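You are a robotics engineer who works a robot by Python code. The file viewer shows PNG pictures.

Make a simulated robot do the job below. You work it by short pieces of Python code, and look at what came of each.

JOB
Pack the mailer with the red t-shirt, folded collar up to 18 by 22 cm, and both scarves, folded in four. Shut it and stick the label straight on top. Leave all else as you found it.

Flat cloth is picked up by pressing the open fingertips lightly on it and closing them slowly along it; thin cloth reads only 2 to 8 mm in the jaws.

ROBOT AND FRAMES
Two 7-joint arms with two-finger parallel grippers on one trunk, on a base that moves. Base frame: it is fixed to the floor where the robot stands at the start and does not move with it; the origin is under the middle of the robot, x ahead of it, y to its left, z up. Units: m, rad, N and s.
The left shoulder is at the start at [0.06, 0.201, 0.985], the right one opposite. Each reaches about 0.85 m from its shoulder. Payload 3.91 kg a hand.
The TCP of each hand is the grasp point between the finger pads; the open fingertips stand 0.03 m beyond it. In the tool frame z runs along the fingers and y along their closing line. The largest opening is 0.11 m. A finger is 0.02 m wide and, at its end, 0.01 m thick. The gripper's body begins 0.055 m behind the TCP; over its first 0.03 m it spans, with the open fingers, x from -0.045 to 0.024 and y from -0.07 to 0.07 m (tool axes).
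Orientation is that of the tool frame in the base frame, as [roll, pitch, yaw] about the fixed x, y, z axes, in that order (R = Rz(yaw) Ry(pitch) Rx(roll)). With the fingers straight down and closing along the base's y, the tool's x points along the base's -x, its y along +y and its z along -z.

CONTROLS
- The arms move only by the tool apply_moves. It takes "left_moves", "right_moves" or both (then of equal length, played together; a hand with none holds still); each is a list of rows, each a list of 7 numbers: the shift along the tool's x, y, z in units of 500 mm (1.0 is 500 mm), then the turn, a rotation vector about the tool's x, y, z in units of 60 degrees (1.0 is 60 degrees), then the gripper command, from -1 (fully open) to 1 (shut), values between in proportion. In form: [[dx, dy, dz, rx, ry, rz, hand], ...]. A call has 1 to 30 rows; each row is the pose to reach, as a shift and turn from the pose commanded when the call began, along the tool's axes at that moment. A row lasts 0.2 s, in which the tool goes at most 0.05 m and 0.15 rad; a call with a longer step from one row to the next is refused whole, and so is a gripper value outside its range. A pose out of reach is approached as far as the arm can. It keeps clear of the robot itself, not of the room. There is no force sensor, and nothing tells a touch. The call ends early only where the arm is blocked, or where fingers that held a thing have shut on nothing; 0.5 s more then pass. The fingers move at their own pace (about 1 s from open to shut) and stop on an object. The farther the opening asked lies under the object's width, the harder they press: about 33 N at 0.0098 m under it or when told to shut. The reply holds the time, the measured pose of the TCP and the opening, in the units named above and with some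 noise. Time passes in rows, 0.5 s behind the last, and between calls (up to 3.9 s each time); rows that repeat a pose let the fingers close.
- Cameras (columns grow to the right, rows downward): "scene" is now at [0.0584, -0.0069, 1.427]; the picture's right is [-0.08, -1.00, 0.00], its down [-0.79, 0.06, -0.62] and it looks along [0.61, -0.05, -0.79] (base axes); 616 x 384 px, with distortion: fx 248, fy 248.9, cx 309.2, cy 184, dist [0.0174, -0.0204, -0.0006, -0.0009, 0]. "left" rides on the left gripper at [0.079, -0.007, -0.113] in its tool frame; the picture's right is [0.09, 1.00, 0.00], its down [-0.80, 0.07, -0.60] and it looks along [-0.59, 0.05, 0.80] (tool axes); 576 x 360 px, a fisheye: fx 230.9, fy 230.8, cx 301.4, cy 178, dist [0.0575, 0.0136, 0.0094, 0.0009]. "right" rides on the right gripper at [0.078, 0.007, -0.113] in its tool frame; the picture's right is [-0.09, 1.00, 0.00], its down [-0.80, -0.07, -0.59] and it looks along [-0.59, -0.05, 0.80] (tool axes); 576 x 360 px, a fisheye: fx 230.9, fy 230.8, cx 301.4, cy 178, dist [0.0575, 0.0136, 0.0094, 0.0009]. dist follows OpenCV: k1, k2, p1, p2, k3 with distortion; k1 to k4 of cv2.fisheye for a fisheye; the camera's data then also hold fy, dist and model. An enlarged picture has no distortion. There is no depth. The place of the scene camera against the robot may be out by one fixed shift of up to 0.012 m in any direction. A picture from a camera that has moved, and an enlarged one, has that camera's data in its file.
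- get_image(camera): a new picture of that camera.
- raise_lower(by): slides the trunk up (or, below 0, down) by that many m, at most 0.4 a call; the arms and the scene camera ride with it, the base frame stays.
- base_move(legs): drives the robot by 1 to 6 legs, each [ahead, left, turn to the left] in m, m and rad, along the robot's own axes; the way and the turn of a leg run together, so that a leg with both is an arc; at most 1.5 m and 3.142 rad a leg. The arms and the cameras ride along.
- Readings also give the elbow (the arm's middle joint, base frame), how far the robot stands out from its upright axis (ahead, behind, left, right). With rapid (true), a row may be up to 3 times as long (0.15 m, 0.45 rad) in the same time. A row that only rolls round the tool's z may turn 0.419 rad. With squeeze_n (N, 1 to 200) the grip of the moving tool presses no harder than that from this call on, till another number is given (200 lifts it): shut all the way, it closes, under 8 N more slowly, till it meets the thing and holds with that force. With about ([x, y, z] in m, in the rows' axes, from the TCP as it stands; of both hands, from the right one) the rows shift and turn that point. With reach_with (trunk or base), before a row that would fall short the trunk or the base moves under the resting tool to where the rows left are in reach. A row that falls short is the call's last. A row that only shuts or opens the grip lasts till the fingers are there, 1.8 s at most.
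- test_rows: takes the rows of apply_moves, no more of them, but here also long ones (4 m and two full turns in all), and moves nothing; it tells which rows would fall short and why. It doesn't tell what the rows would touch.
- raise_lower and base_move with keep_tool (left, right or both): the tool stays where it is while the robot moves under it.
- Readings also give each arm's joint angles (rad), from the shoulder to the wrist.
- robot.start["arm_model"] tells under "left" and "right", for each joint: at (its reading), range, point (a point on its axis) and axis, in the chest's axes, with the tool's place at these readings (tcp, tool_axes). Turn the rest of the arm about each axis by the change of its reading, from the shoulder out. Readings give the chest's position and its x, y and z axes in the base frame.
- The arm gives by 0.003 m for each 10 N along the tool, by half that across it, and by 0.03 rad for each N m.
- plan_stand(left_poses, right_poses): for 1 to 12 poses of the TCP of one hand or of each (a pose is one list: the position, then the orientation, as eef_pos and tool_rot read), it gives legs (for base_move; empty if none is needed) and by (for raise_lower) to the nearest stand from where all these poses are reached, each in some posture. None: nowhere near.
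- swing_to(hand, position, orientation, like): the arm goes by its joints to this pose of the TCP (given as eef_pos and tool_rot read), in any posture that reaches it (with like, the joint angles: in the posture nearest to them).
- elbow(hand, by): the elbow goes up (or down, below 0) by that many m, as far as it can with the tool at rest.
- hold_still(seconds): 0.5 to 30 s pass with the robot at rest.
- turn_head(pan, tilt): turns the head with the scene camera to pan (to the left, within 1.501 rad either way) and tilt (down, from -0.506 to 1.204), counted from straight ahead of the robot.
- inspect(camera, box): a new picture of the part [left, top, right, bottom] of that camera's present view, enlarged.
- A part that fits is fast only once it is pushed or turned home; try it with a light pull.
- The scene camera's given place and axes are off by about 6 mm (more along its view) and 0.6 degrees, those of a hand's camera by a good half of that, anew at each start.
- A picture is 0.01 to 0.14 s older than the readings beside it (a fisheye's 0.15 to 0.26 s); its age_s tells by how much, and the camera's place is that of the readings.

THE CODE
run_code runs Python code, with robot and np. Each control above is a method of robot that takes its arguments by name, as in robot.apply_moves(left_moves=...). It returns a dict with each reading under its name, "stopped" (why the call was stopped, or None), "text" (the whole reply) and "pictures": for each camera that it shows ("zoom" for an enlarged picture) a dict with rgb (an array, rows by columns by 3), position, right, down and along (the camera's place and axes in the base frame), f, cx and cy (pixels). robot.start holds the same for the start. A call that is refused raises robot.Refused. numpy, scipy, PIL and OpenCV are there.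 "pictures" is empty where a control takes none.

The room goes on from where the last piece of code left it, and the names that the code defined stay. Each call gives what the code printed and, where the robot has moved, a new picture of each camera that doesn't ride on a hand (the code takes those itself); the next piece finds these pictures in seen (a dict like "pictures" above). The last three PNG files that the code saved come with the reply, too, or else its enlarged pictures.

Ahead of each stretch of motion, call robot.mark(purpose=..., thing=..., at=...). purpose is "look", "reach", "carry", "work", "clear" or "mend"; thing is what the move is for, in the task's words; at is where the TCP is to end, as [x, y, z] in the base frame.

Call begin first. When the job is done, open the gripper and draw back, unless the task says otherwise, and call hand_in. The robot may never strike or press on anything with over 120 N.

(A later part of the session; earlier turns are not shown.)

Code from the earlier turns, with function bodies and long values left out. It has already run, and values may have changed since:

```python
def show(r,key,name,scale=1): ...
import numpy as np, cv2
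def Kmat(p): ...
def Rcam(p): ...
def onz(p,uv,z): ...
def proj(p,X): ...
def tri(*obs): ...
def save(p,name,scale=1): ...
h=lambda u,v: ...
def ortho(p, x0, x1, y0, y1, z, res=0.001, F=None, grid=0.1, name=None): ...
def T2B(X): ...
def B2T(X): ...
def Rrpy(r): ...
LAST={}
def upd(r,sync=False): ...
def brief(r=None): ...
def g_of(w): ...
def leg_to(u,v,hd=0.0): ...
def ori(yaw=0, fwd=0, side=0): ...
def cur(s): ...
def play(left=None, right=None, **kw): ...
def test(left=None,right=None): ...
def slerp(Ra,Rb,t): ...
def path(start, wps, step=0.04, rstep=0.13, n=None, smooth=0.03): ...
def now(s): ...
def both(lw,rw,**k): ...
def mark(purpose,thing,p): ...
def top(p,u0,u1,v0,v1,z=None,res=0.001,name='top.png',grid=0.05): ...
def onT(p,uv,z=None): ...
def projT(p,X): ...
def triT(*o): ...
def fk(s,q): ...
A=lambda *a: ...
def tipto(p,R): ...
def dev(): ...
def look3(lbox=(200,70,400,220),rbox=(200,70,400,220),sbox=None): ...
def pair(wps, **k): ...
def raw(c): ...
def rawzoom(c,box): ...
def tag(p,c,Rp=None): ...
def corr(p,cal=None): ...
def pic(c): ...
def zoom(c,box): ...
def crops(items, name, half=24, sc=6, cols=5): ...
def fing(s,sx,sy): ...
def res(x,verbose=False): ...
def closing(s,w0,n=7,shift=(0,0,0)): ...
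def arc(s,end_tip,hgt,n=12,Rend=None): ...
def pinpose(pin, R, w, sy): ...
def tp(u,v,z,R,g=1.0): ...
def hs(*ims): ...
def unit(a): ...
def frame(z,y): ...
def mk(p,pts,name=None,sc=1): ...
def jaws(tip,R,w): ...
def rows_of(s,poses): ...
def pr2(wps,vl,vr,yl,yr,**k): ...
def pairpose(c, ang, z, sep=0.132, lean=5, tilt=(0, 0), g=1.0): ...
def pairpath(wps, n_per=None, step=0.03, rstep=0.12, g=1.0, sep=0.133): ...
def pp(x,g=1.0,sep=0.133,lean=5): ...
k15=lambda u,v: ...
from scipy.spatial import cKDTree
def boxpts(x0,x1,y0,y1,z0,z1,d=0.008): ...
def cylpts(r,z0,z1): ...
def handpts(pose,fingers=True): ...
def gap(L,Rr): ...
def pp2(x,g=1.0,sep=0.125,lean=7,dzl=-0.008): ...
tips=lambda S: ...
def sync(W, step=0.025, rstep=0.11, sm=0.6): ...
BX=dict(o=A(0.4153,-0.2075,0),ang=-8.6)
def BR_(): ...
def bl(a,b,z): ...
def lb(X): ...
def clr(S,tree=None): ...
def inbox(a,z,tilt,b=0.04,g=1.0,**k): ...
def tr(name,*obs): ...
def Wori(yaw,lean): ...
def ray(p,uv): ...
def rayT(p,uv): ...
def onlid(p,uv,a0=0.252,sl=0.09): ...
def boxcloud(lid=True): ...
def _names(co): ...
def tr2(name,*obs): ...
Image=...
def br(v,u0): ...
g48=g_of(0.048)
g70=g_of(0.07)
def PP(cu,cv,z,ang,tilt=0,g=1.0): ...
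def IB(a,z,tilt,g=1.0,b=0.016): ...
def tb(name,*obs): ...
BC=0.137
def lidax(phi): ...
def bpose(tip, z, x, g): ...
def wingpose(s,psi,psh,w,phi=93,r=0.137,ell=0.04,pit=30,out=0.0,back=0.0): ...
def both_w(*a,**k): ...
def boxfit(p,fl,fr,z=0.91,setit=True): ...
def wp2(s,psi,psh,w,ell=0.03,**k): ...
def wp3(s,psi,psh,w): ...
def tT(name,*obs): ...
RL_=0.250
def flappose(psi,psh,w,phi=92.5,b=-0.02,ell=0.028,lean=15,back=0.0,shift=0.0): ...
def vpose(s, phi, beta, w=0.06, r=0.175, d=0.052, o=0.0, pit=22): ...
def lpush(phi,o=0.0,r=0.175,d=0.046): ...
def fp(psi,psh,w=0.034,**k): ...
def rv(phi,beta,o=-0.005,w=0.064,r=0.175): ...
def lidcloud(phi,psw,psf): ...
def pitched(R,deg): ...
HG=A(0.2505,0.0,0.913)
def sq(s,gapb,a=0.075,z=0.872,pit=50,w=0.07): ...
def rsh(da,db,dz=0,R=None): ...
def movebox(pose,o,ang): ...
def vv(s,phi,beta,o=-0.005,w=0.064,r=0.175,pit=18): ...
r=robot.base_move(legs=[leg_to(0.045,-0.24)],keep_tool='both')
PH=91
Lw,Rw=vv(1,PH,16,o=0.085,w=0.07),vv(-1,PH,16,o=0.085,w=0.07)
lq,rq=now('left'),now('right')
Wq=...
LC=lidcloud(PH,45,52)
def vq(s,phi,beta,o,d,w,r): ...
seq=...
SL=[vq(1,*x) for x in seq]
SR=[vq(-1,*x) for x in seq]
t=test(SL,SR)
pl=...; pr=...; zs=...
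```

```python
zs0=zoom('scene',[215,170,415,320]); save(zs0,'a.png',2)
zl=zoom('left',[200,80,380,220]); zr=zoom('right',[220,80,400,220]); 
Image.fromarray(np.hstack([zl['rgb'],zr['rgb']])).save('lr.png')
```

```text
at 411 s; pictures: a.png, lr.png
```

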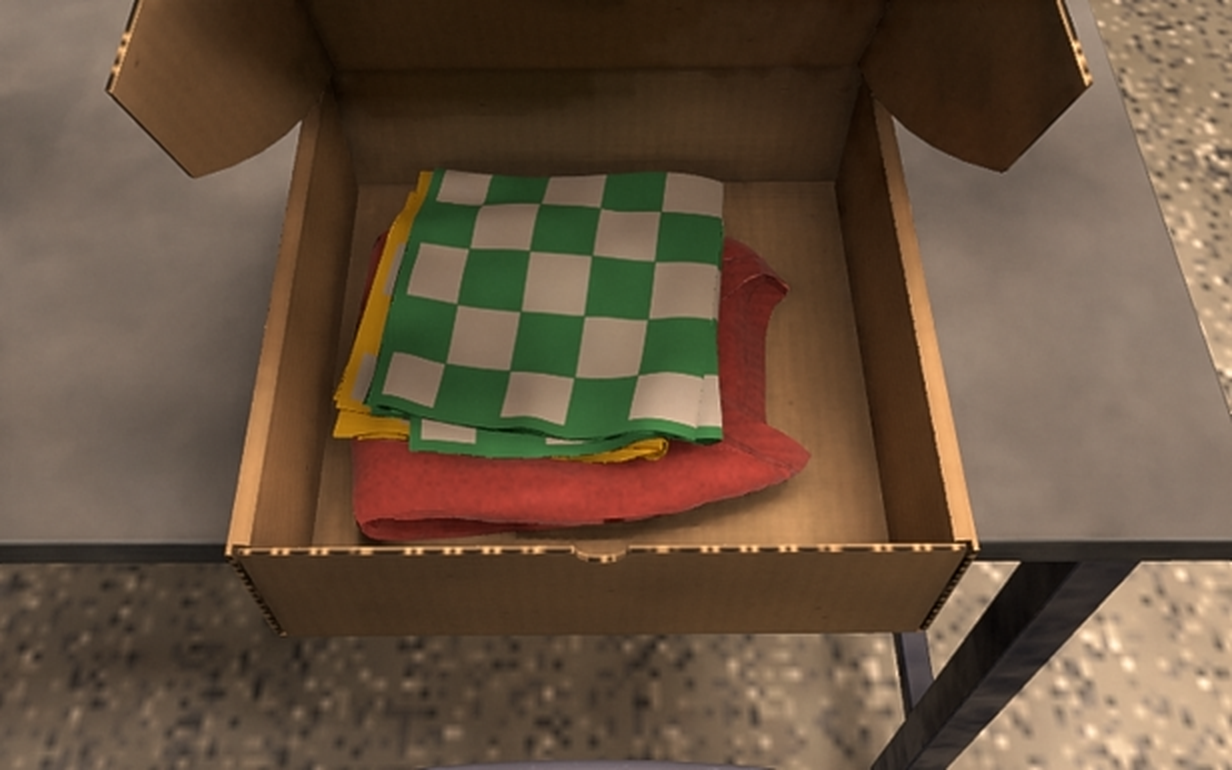

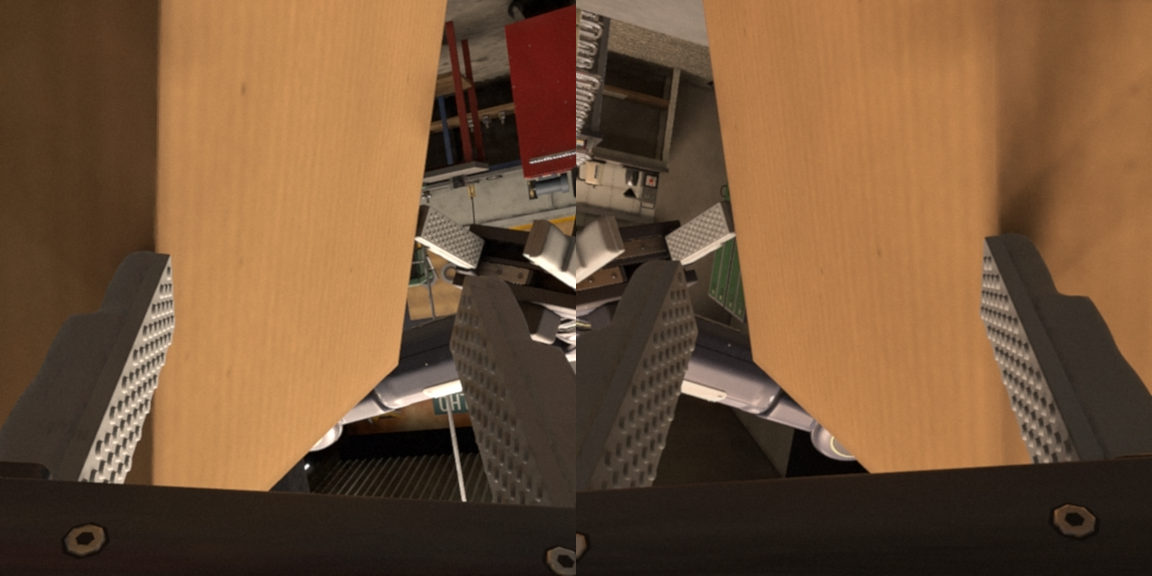

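```python
boxfit(zs0,h(225,552),h(980,548))
print('bottom',lb(onT(zs0,h(281,636),0.80)),lb(onT(zs0,h(921,631),0.80)))
print('hinge',lb(onT(zs0,h(333,72),0.913)),lb(onT(zs0,h(861,66),0.913)))
def solve_phi(p,uv,r,d=0.0):
    best=None
    for f in np.arange(0,110,0.1):
        rh,nh=lidax(f); X=HG+r*rh+d*nh; o,dd=rayT(p,uv); o=lb(o); dd=dd@BR_()
        t_=((X-o)[[0,2]]@dd[[0,2]])/(dd[[0,2]]@dd[[0,2]]); Y=o+t_*dd; e=np.linalg.norm((Y-X)[[0,2]])
        if best is None or e<best[0]: best=(e,f,Y)
    return round(best[1],1),best[2].round(4)
print(solve_phi(zs,h(347,304),0.25),solve_phi(zs,h(827,299),0.25))
tb('Lwing top',(zs0,h(107,91)),(pl,k15(203,282))); tb('Rwing top',(zs0,h(1092,87)),(pr,k15(699,276)))
tb('Lwing low',(zs0,h(192,177)),(pl,k15(196,100))); tb('Rwing low',(zs0,h(1003,172)),(pr,k15(705,87)))
for s,sg in(('left',1),('right',-1)):
    R_=Rrpy(LAST[s+'_tool_rot']); R_=np.array([B2T(R_[:,i])-B2T(A(0,0,0)) for i in range(3)]).T; p_=B2T(LAST[s+'_eef_pos'])
    print(s,lb(p_+0.03*R_[:,2]+0.033*R_[:,1]).round(4),lb(p_+0.03*R_[:,2]-0.033*R_[:,1]).round(4))
```

```text
width 0.3019 o [ 0.2775 -0.2455  0.    ] ang 0.16 was [ 0.3356 -0.2454  0.    ] 0.4074219969374166
bottom [-0.0007  0.1491  0.8   ] [ 0.    -0.149  0.8  ]
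hinge [0.2468 0.1375 0.913 ] [ 0.2487 -0.1379  0.913 ]
(np.float64(72.4), array([0.1749, 0.1387, 1.1513])) (np.float64(72.7), array([ 0.1762, -0.1347,  1.1517]))
Lwing top [0.1035 0.1723 1.0763] [0.0014, 0.0014]
Rwing top [ 0.104  -0.1733  1.074 ] [0.0002, 0.0002]
Lwing low [0.1341 0.1704 0.9813] [0.0025, 0.0025]
Rwing low [ 0.1357 -0.1717  0.9776] [0.0005, 0.0005]
left [0.2698 0.1144 1.0832] [0.2111 0.1393 1.0659]
right [ 0.2121 -0.139   1.0647] [ 0.2704 -0.1134  1.0819]
at 411 s; pictures: none, as the robot has not moved
```

```python
lq,rq=now('left'),now('right')
def shf(q,du,dv=0,dz=0): return (q[0]+A(du,dv,dz),q[1],q[2])
ds=[0.004,0.012,0.022,0.034,0.046,0.055]
SL=[shf(lq,x,-0.001) for x in ds]; SR=[shf(rq,x,0.001) for x in ds]
t=test(SL+[shf(lq,0.11)],SR+[shf(rq,0.11)])
t=test(SL,SR)
if 'every row' in t['text']:
    mark('mend','mailer, back onto the table',SR[-1][0])
    play(SL,SR); dev()
    zs=zoom('scene',[190,60,450,300]); save(zs,'zs.png',2)
```

```text
every row is in reach
every row is in reach
left meas-cmd mm [-0.6 -0.9 -0.1] tip z 1.0711 w 0.0664
right meas-cmd mm [-0.6 -0.8 -1.2] tip z 1.07 w 0.0664
at 413 s; pictures: scene, zs.png
```

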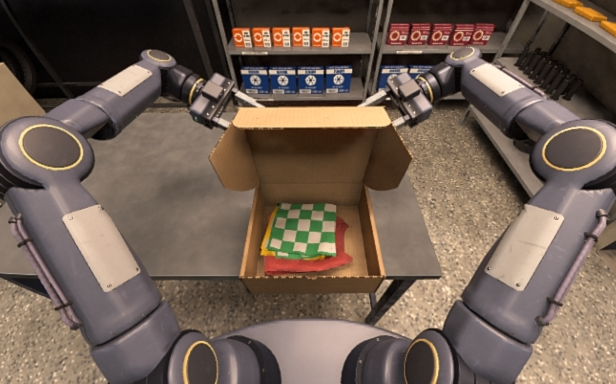

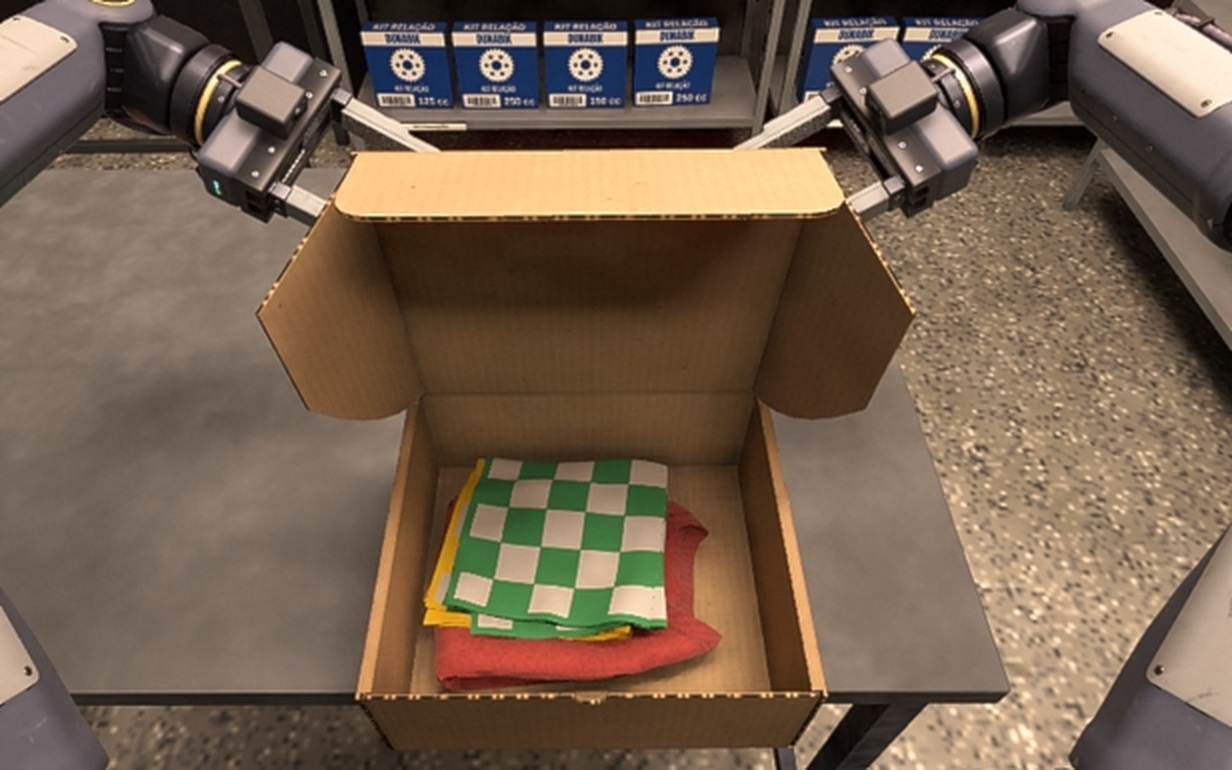

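```python
boxfit(zs,h(356,698),h(828,693))
print(solve_phi(zs,h(353,152),0.25),solve_phi(zs,h(826,147),0.25))
print(solve_phi(zs,h(258,314),0.206,0.078),solve_phi(zs,h(914,315),0.206,0.075))
def cpush(s,a,bb,z=0.888,beta=5,pit=20,roll=35,w=0.066):
    # near finger's pad centre-tip at (a, s*bb, z); the far finger rides above the rim
    oh=A(0,s,0); b_=np.radians(beta); p_=np.radians(pit); r_=np.radians(roll)
    ev=oh*np.cos(b_)+A(np.sin(b_),0,0); zz=-ev*np.cos(p_)+A(0,0,-np.sin(p_)); xx=ev*np.sin(p_)+A(0,0,-np.cos(p_))
    yv=A(np.cos(b_),0,0)-oh*np.sin(b_)
    y2=yv*np.cos(r_)-xx*np.sin(r_); x2=xx*np.cos(r_)+yv*np.sin(r_)
    return bpose(A(a,s*bb,z)+w/2*y2,zz,x2,g_of(w))
lq,rq=now('left'),now('right')
def Apath(s,q):
    c1=cpush(s,-0.022,0.195); t0=lb(tips([q])[0])
    return [tp(*bl(t0[0]+0.004,s*0.19,t0[2]),q[1],q[2]),tp(*bl(t0[0]-0.005,s*0.245,t0[2]-0.01),q[1],q[2]),tp(*bl(0.22,s*0.262,1.0),slerp(q[1],c1[1],0.25),q[2]),tp(*bl(0.11,s*0.24,0.935),slerp(q[1],c1[1],0.65),q[2]),c1,cpush(s,-0.018,0.125)]
SL,SR=sync(list(zip(Apath(1,lq),Apath(-1,rq))),step=0.035,rstep=0.12)
LC=lidcloud(84,48,52); print(clr(SL,LC),clr(SR,LC))
DU=0.378-BX['o'][0]
t=test(SL+[cpush(1,DU-0.006,0.125)],SR+[cpush(-1,DU-0.006,0.125)])
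H=lb(handpts(cpush(1,0.0,0.125))); m=(H[:,1]<0.15)&(H[:,2]<0.91); print('foremost point below rim',H[m][np.argmax(H[m][:,0])].round(4)); m=(H[:,1]<0.155)&(H[:,0]>0.02); print('far finger lowest',H[m][:,2].min())
```

```text
width 0.3017 o [ 0.2786 -0.246   0.    ] ang 0.45 was [ 0.2775 -0.2455  0.    ] 0.16042033465872804
(np.float64(84.0), array([0.2243, 0.1351, 1.1615])) (np.float64(84.1), array([ 0.2248, -0.1373,  1.1616]))
(np.float64(82.9), array([0.1475, 0.1877, 1.1077])) (np.float64(81.1), array([ 0.1444, -0.184 ,  1.1048]))
[0.038 0.063 0.085 0.092 0.08  0.073 0.07  0.05  0.038 0.049 0.066 0.061 0.045 0.026 0.006 0.01 ] [0.038 0.063 0.085 0.092 0.08  0.073 0.07  0.05  0.037 0.048 0.066 0.061 0.045 0.026 0.006 0.01 ]
every row is in reach
foremost point below rim [0.0076 0.146  0.8871]
far finger lowest 0.9158755346367193
at 413 s; pictures: scene
```

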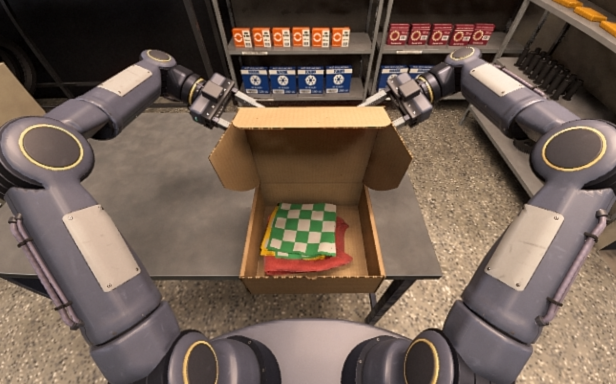

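```python
def Apath(s,q):
    c1=cpush(s,-0.022,0.195,z=0.896); t0=lb(tips([q])[0])
    return [tp(*bl(t0[0]+0.004,s*0.19,t0[2]),q[1],q[2]),tp(*bl(t0[0]-0.005,s*0.245,t0[2]-0.01),q[1],q[2]),tp(*bl(0.22,s*0.262,1.0),slerp(q[1],c1[1],0.25),q[2]),tp(*bl(0.11,s*0.24,0.945),slerp(q[1],c1[1],0.65),q[2]),c1,cpush(s,-0.02,0.128,z=0.891)]
SL,SR=sync(list(zip(Apath(1,lq),Apath(-1,rq))),step=0.035,rstep=0.12)
print(clr(SL,LC).min(),clr(SR,LC).min())
t=test(SL,SR)
if 'every row' in t['text']:
    mark('mend','mailer, back onto the table',cpush(-1,DU-0.008,0.128)[0])
    play(SL,SR); brief(); dev()
    zs=zoom('scene',[170,60,450,330]); save(zs,'zs.png',2)
```

```text
0.012 0.012
every row is in reach
t 416.9 stopped None
left T [ 0.2869 -0.0988  0.9185] w 0.0664 z [-0.07 -0.94 -0.34] y [ 0.8  -0.26  0.54] elb [0.11 0.22 1.2 ] q [ 1.56  0.54  1.17  2.39  0.34  0.97 -2.84]
right T [ 0.2891 -0.3942  0.9184] w 0.0664 z [-0.09  0.94 -0.34] y [-0.8  -0.27 -0.53] elb [ 0.11 -0.71  1.2 ] q [ 1.55  0.53  1.15  2.37  0.33  1.01 -2.84]
base T [ 0.0451 -0.2409] head -0.001 chest z 0.9835
left meas-cmd mm [ 0.6 -0.1 -0.5] tip z 0.9082 w 0.0664
right meas-cmd mm [ 0.5 -1.  -0.6] tip z 0.9081 w 0.0664
at 417 s; pictures: scene, zs.png
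```

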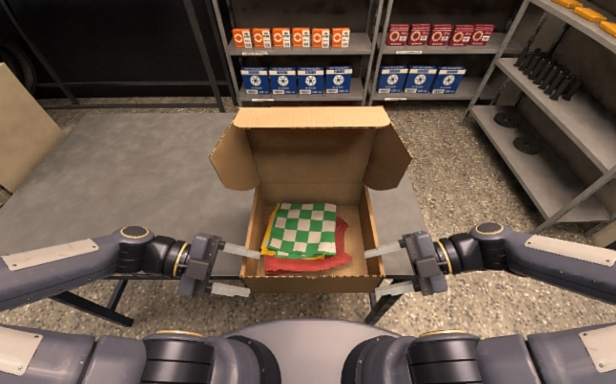

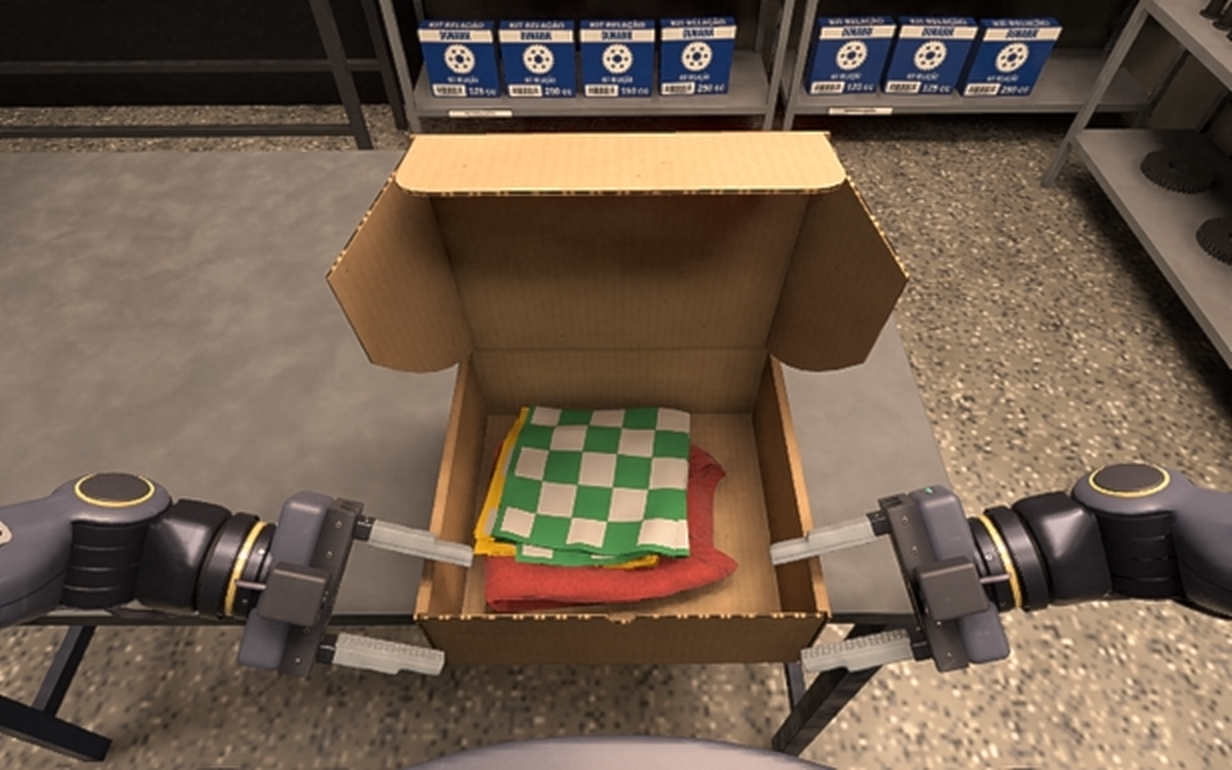

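```python
us=[-0.012,-0.003,0.015,0.04,0.065,0.083,DU-0.008]
SL=[cpush(1,x,0.122,z=0.892) for x in us]; SR=[cpush(-1,x,0.122,z=0.892) for x in us]
SL+=[cpush(1,DU-0.022,0.135,z=0.897)]; SR+=[cpush(-1,DU-0.022,0.135,z=0.897)]
t=test(SL,SR)
if 'every row' in t['text']:
    mark('carry','mailer',SR[-2][0])
    play(SL,SR); dev()
    zs=zoom('scene',[190,40,450,290]); save(zs,'zs.png',2)
```

```text
every row is in reach
left meas-cmd mm [-0.2 -1.  -0.2] tip z 0.9145 w 0.0664
right meas-cmd mm [ 0.2 -1.1 -0.7] tip z 0.914 w 0.0664
at 420 s; pictures: scene, zs.png
```

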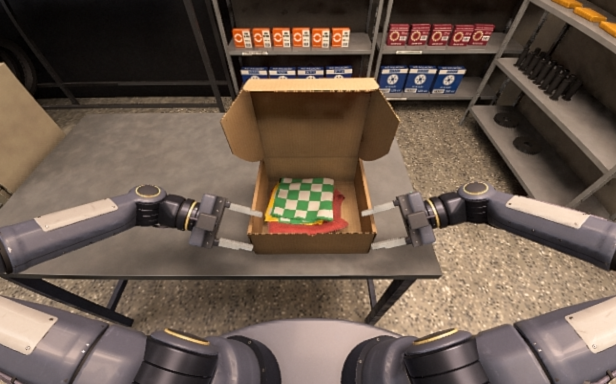

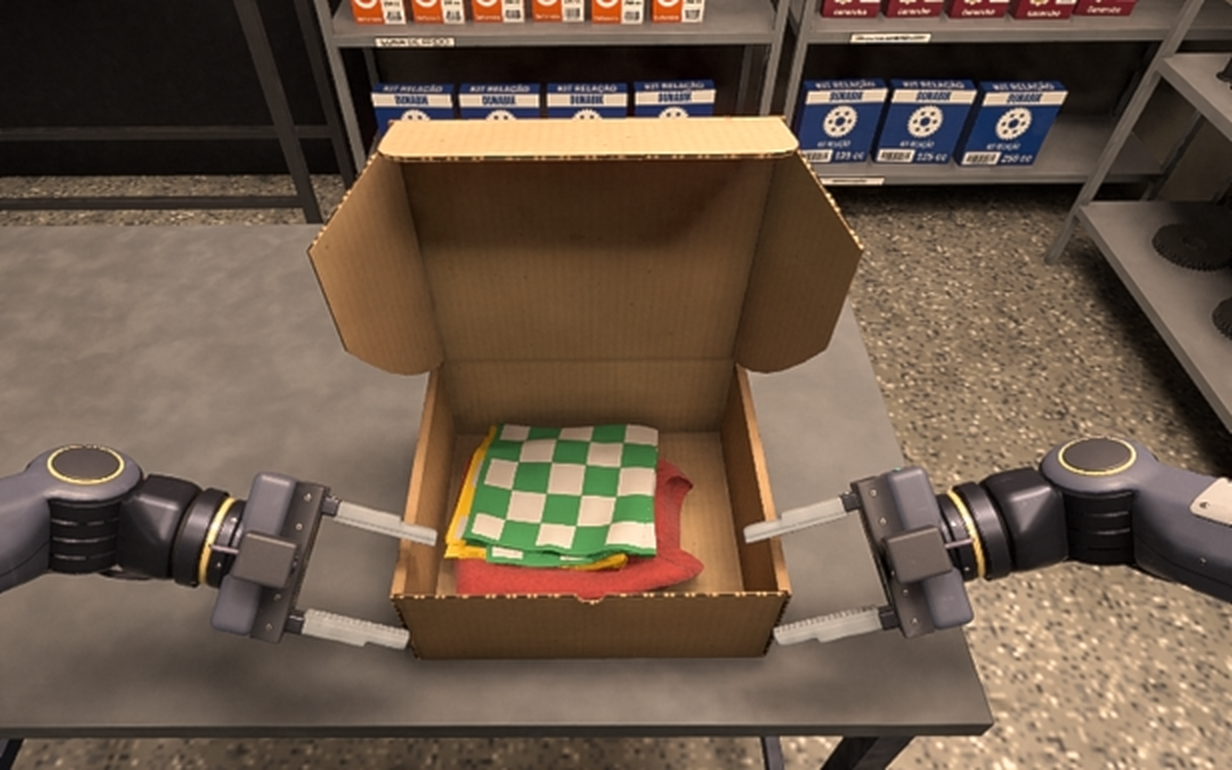

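```python
boxfit(zs,h(391,596),h(791,594))
print(solve_phi(zs,h(391,122),0.25),solve_phi(zs,h(782,118),0.25))
def wingang(p,uv,phi,r=0.206):
    rh,nh=lidax(phi); o,dd=rayT(p,uv); o=lb(o); dd=dd@BR_(); t_=(r-(o-HG)@rh)/(dd@rh); Y=o+t_*dd
    return round(float(np.degrees(np.arctan2((Y-HG)@nh,abs(Y[1])-BC))),1),round(float(np.hypot((Y-HG)@nh,abs(Y[1])-BC)),4)
PH=84
print(wingang(zs,h(307,251),PH),wingang(zs,h(864,248),PH))
def we(s,psi,phi=PH,w=0.042,back=0.0,out=0.0,psh=78): return wingpose(s,psi,psh,w,phi=phi,r=0.145,ell=0.038,pit=30,back=back,out=out)
def wt(s,phi,psi=94,gam=12,p=24,w=0.042,r=0.150,rho=0.0605):
    rh,nh=lidax(phi); oh=A(0,s,0); a_=np.radians(psi); g_=np.radians(gam); p_=np.radians(p)
    wv=oh*np.cos(a_)+nh*np.sin(a_); mv=oh*np.sin(a_)-nh*np.cos(a_)
    F=HG+oh*BC+r*rh+rho*wv+0.0015*mv
    ev=A(-np.cos(g_),0,0)+oh*np.sin(g_); mh=A(np.sin(g_),0,0)+oh*np.cos(g_)
    zz=-ev*np.cos(p_)+A(0,0,-np.sin(p_)); xx=ev*np.sin(p_)+A(0,0,-np.cos(p_))
    return bpose(F-w/2*mh+0.01*xx,zz,xx,g_of(w))
print((wt(1,PH,r=0.1537)[0]-we(1,94)[0])*1000)
pull=lambda s:[wt(s,f,gam=g_,p=p_,r=r_) for f,g_,p_,r_ in[(84,12,24,0.1537),(78,14,24,0.153),(72,16,23,0.1525),(66,18,22,0.152),(60,20,21,0.152),(54,22,20,0.152),(48,22,18,0.152),(43,22,16,0.152)]]
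def flapcloud(phi,psf):
    rh,nh=lidax(phi); fv=rh*np.cos(np.radians(psf))+nh*np.sin(np.radians(psf))
    X=[HG+RL_*rh+fv*d_+A(0,b_,0) for d_ in np.arange(0,0.079,0.006) for b_ in np.arange(-0.135,0.136,0.006)]+[HG+r_*rh+A(0,b_,0) for r_ in np.arange(0,0.25,0.008) for b_ in np.arange(-0.135,0.136,0.008)]
    return cKDTree(np.vstack([np.array(X)@BR_().T+BX['o'],boxcloud(False).data]))
print([float(clr([q],flapcloud(f,52))[0]) for q,f in zip(pull(1),(84,78,72,66,60,54,48,43))])
lq,rq=now('left'),now('right')
def Bpath(s,q,ps0):
    e=we(s,ps0,back=0.058,out=0.005)
    return [tp(*bl(0.0,s*0.165,0.945),slerp(q[1],e[1],0.15),q[2]),tp(*bl(0.06,s*0.185,1.02),slerp(q[1],e[1],0.65),g48),e]
SL,SR=sync(list(zip(Bpath(1,lq,54),Bpath(-1,rq,48))),step=0.03,rstep=0.12)
LC=lidcloud(PH,51,52); print(clr(SL,LC),clr(SR,LC))
t=test(SL+[we(1,54),we(1,75)]+pull(1),SR+[we(-1,48),we(-1,75)]+pull(-1))
```

```text
width 0.3002 o [ 0.3778 -0.2452  0.    ] ang 0.13 was [ 0.2786 -0.246   0.    ] 0.4536076703680197
(np.float64(84.5), array([0.2266, 0.1359, 1.1619])) (np.float64(84.9), array([ 0.2283, -0.1327,  1.1621]))
(54.6, 0.0941) (57.7, 0.091)
[-0.0138  0.1025  0.4251]
[0.06, 0.06, 0.06, 0.052, 0.043, 0.033, 0.024, 0.018]
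[0.021 0.028 0.033 0.037 0.043 0.053 0.064 0.075 0.082 0.075 0.064 0.054 0.045 0.035 0.024] [0.02  0.028 0.034 0.038 0.043 0.053 0.064 0.075 0.084 0.076 0.065 0.054 0.044 0.034 0.025]
every row is in reach
at 420 s; pictures: scene
```

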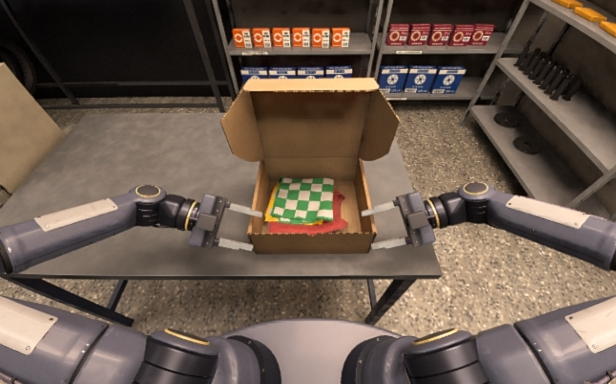

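```python
PH=84.3
def we(s,psi,phi=PH,w=0.042,back=0.0,out=0.0,psh=78): return wingpose(s,psi,psh,w,phi=phi,r=0.145,ell=0.038,pit=30,back=back,out=out)
def wpre(s,back):
    q=we(s,56,out=0.008); rh,nh=lidax(PH); wv=A(0,s,0)*np.cos(np.radians(64))+nh*np.sin(np.radians(64))
    return (q[0]+BR_()@wv*back,q[1],q[2])
def Bpath(s,q):
    e=wpre(s,0.052)
    return [tp(*bl(0.0,s*0.165,0.945),slerp(q[1],e[1],0.15),q[2]),tp(*bl(0.06,s*0.185,1.02),slerp(q[1],e[1],0.65),g48),e]
SL,SR=sync(list(zip(Bpath(1,lq),Bpath(-1,rq))),step=0.03,rstep=0.12)
LC=lidcloud(PH,56,52); print(clr(SL,LC).min(),clr(SR,LC).min(),clr([wpre(1,b) for b in(0.04,0.03,0.02,0.01,0)],LC))
t=test(SL,SR)
if 'every row' in t['text']:
    mark('reach','mailer lid wings',SR[-1][0])
    play(SL,SR); brief(); dev()
    pl=pic('left'); pr=pic('right')
    zs=zoom('scene',[190,40,450,290]); save(zs,'zs.png',2); save(pl,'l.png',1.5); save(pr,'r.png',1.5)
```

```text
0.021 0.02 [0.02  0.017 0.015 0.012 0.01 ]
every row is in reach
t 423.0 stopped None
left T [ 0.4877 -0.0432  1.0596] w 0.0434 z [ 0.89 -0.18 -0.41] y [0.21 0.98 0.02] elb [0.07 0.17 1.24] q [ 1.88  0.36  2.21  2.33  1.26 -0.43 -1.76]
right T [ 0.4886 -0.4486  1.0591] w 0.0426 z [ 0.89  0.18 -0.41] y [-0.21  0.98 -0.02] elb [ 0.06 -0.65  1.25] q [ 1.95  0.35  2.24  2.33  1.23 -0.39 -1.74]
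base T [ 0.0451 -0.2409] head -0.001 chest z 0.9834
left meas-cmd mm [ 0.1 -0.4 -0.2] tip z 1.0472 w 0.0434
right meas-cmd mm [ 0.2 -1.6 -0.7] tip z 1.0468 w 0.0426
at 423 s; pictures: scene, zs.png, l.png, r.png
```

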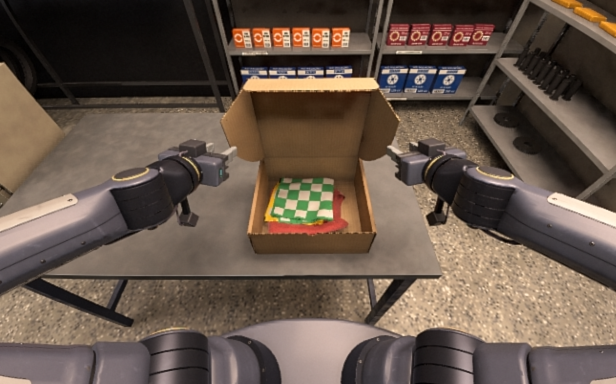

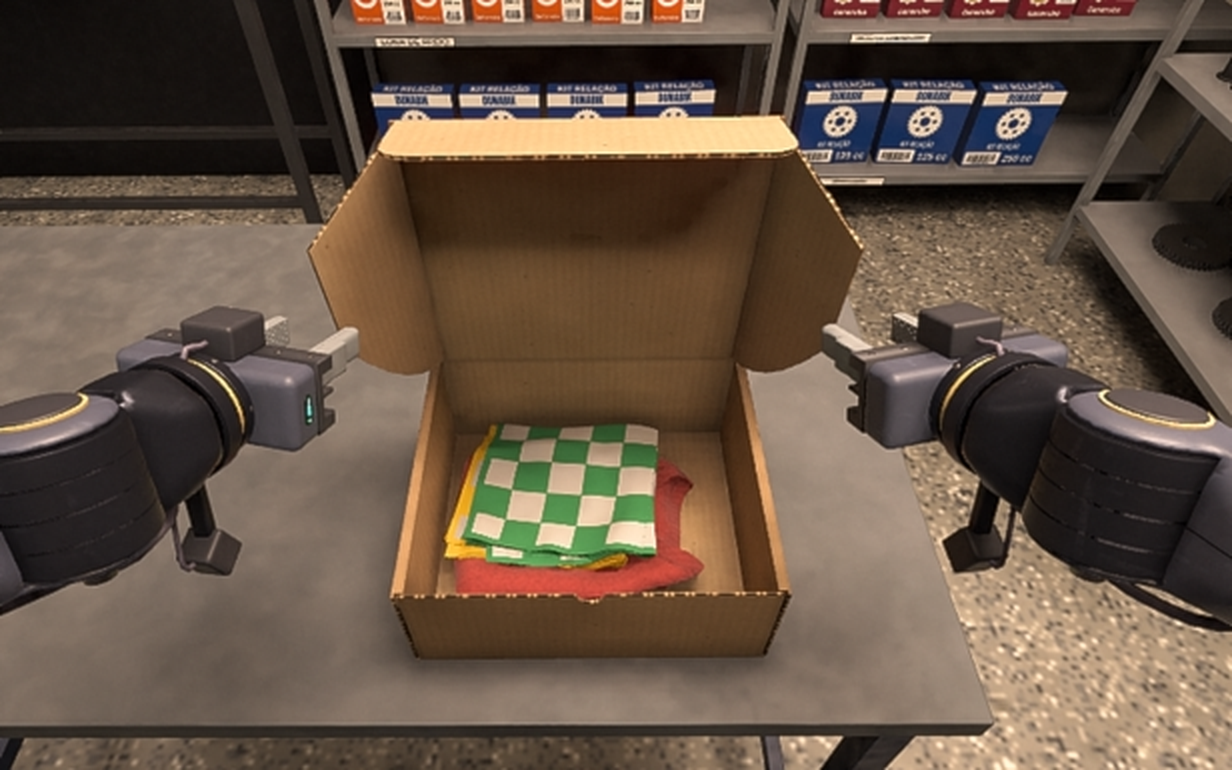

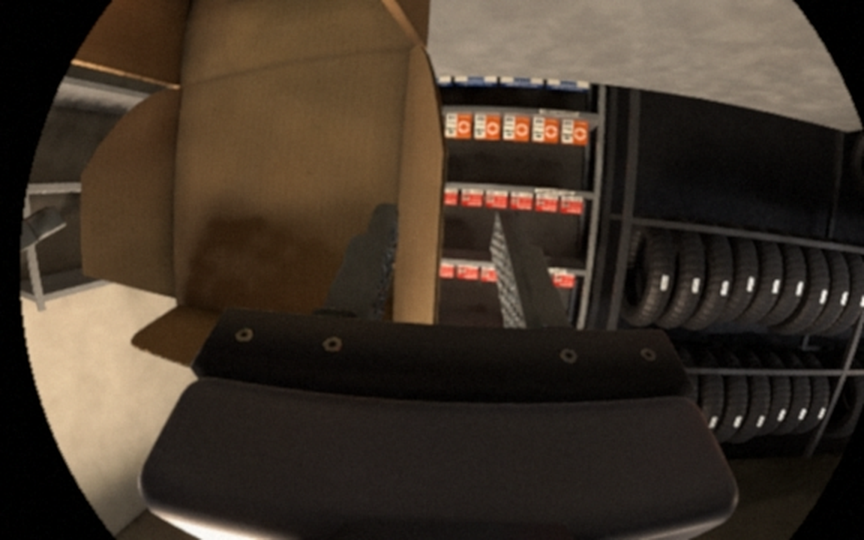

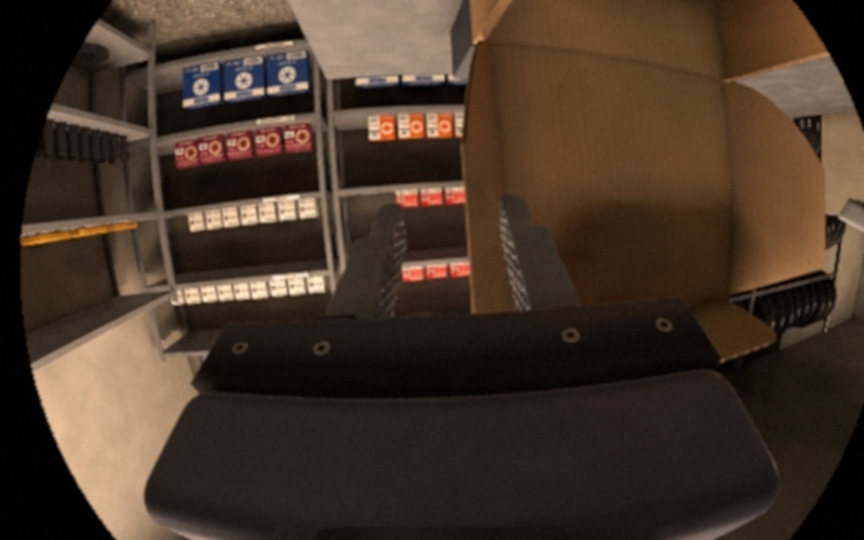

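```python
def seq1(s): return [wpre(s,0.034),wpre(s,0.016),wpre(s,0.0),we(s,58),we(s,65),we(s,72),we(s,79),we(s,87),we(s,94),wt(s,PH-3,gam=13,r=0.1535),wt(s,PH-7,gam=14,r=0.153),wt(s,72,gam=16,p=23,r=0.1525)]
SL,SR=seq1(1),seq1(-1)
t=test(SL+pull(1)[3:],SR+pull(-1)[3:])
if 'every row' in t['text']:
    mark('work','mailer lid wings',SR[-1][0])
    play(SL,SR); brief(); dev()
    pl=pic('left'); pr=pic('right')
    zs=zoom('scene',[190,40,450,290]); save(zs,'zs.png',2); save(pl,'l.png',1.5); save(pr,'r.png',1.5)
```

```text
every row is in reach
t 425.9 stopped None
left T [ 0.4869 -0.1235  1.0419] w 0.0434 z [ 0.89 -0.25 -0.39] y [ 0.27  0.96 -0.  ] elb [0.11 0.1  1.29] q [ 1.47  0.1   1.88  2.37  0.82 -0.43 -1.1 ]
right T [ 0.4875 -0.3687  1.0414] w 0.0426 z [ 0.89  0.25 -0.39] y [-0.27  0.96 -0.  ] elb [ 0.11 -0.61  1.28] q [ 1.42  0.16  1.85  2.38  0.86 -0.47 -1.19]
base T [ 0.0451 -0.2409] head -0.001 chest z 0.9836
left meas-cmd mm [-0.5 -1.3  0. ] tip z 1.0301 w 0.0434
right meas-cmd mm [-0.4 -1.  -0.5] tip z 1.0297 w 0.0426
at 426 s; pictures: scene, zs.png, l.png, r.png
```

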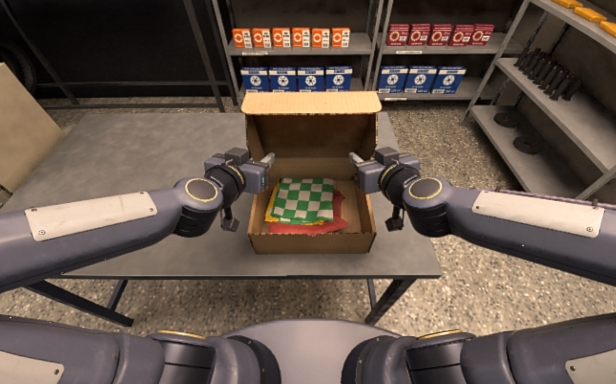

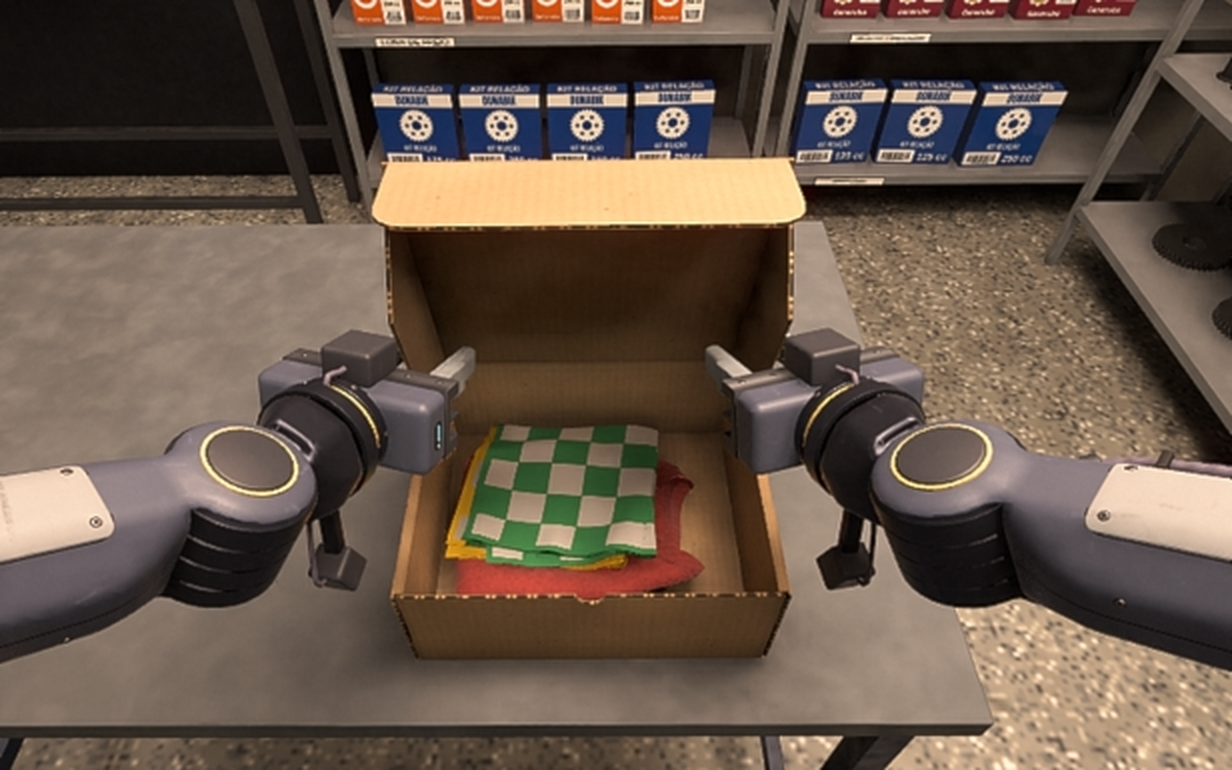

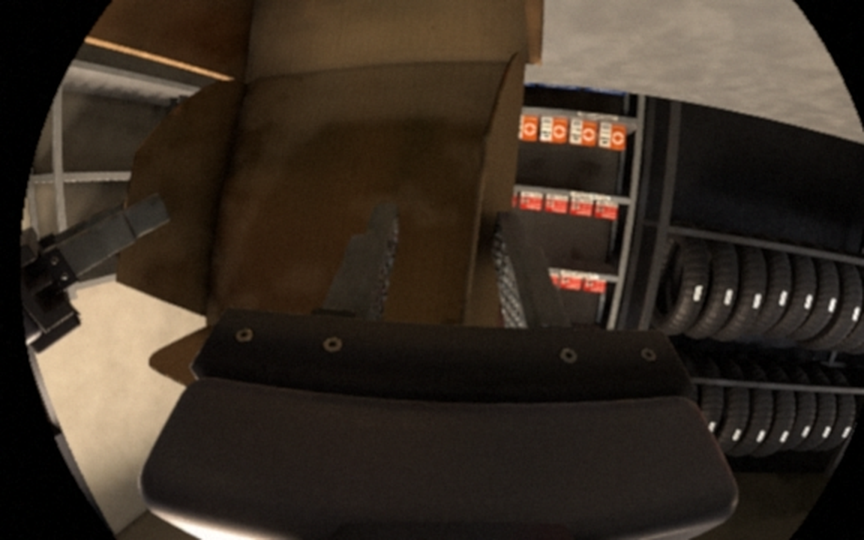

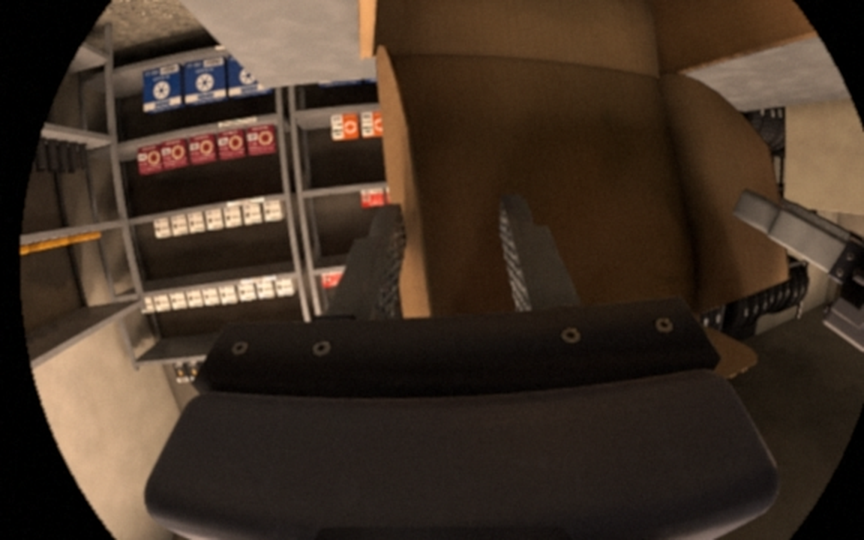

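```python
boxfit(zs,h(391,596),h(791,594),setit=False)
f1=solve_phi(zs,h(384,163),0.25); f2=solve_phi(zs,h(793,159),0.25); print(f1,f2)
f=(f1[0]+f2[0])/2
print(wingang(zs,h(389,322),f),wingang(zs,h(792,320),f))
tb('Lwing top',(zs,h(389,322)),(pr,k15(789,281))); tb('Rwing top',(zs,h(792,320)),(pl,k15(116,281)))
zl=zoom('left',[290,10,390,130]); zr=zoom('right',[215,0,315,120]); 
Image.fromarray(np.hstack([zl['rgb'],zr['rgb']])).save('lr.png')
```

```text
width 0.3002 o [ 0.3776 -0.2453  0.    ] ang 0.12 was [ 0.3778 -0.2452  0.    ] 0.12520565240724704
(np.float64(75.2), array([0.1866, 0.1357, 1.1546])) (np.float64(75.4), array([ 0.1875, -0.1347,  1.155 ]))
(92.5, 0.0963) (92.3, 0.0966)
Lwing top [0.105  0.1327 1.088 ] [0.0, 0.0]
Rwing top [ 0.1061 -0.1343  1.0854] [0.001, 0.001]
at 426 s; pictures: lr.png
```

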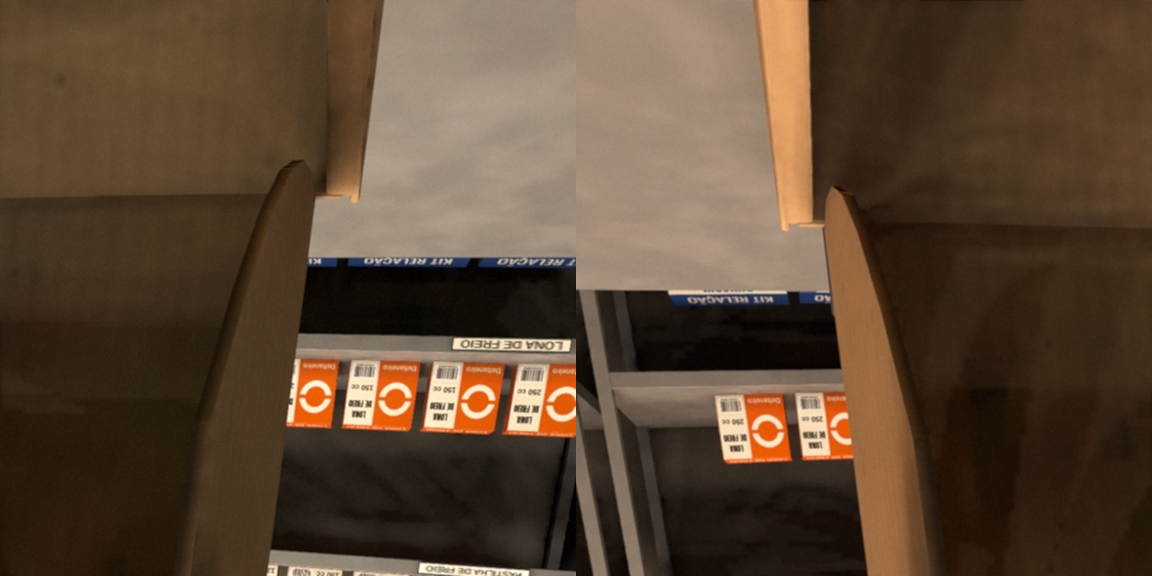

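```python
def seq2(s): return [wt(s,f,psi=95,gam=g_,p=p_,r=0.1525) for f,g_,p_ in[(68,17,22.5),(64,18,22),(60,20,21),(56,21,20.5),(52,22,20)]]
SL,SR=seq2(1),seq2(-1)
t=test(SL,SR)
if 'every row' in t['text']:
    mark('work','mailer lid',SR[-1][0])
    play(SL,SR); brief(); dev()
    pl=pic('left'); pr=pic('right')
    zs=zoom('scene',[190,40,450,290]); save(zs,'zs.png',2); save(pl,'l.png',1.5); save(pr,'r.png',1.5)
```

```text
every row is in reach
t 427.3 stopped None
left T [ 0.4488 -0.1204  0.9966] w 0.0434 z [ 0.87 -0.35 -0.34] y [ 0.37  0.93 -0.  ] elb [0.13 0.16 1.25] q [ 1.3   0.3   1.65  2.57  0.41 -0.6  -0.93]
right T [ 0.4491 -0.3718  0.9961] w 0.0426 z [ 0.87  0.35 -0.34] y [-0.37  0.93  0.  ] elb [ 0.14 -0.68  1.23] q [ 1.34  0.42  1.7   2.57  0.52 -0.63 -1.12]
base T [ 0.0451 -0.2409] head -0.001 chest z 0.9832
left meas-cmd mm [-0.6 -0.9 -0.2] tip z 0.9864 w 0.0434
right meas-cmd mm [-0.8 -1.1 -0.7] tip z 0.9858 w 0.0426
at 427 s; pictures: scene, zs.png, l.png, r.png
```

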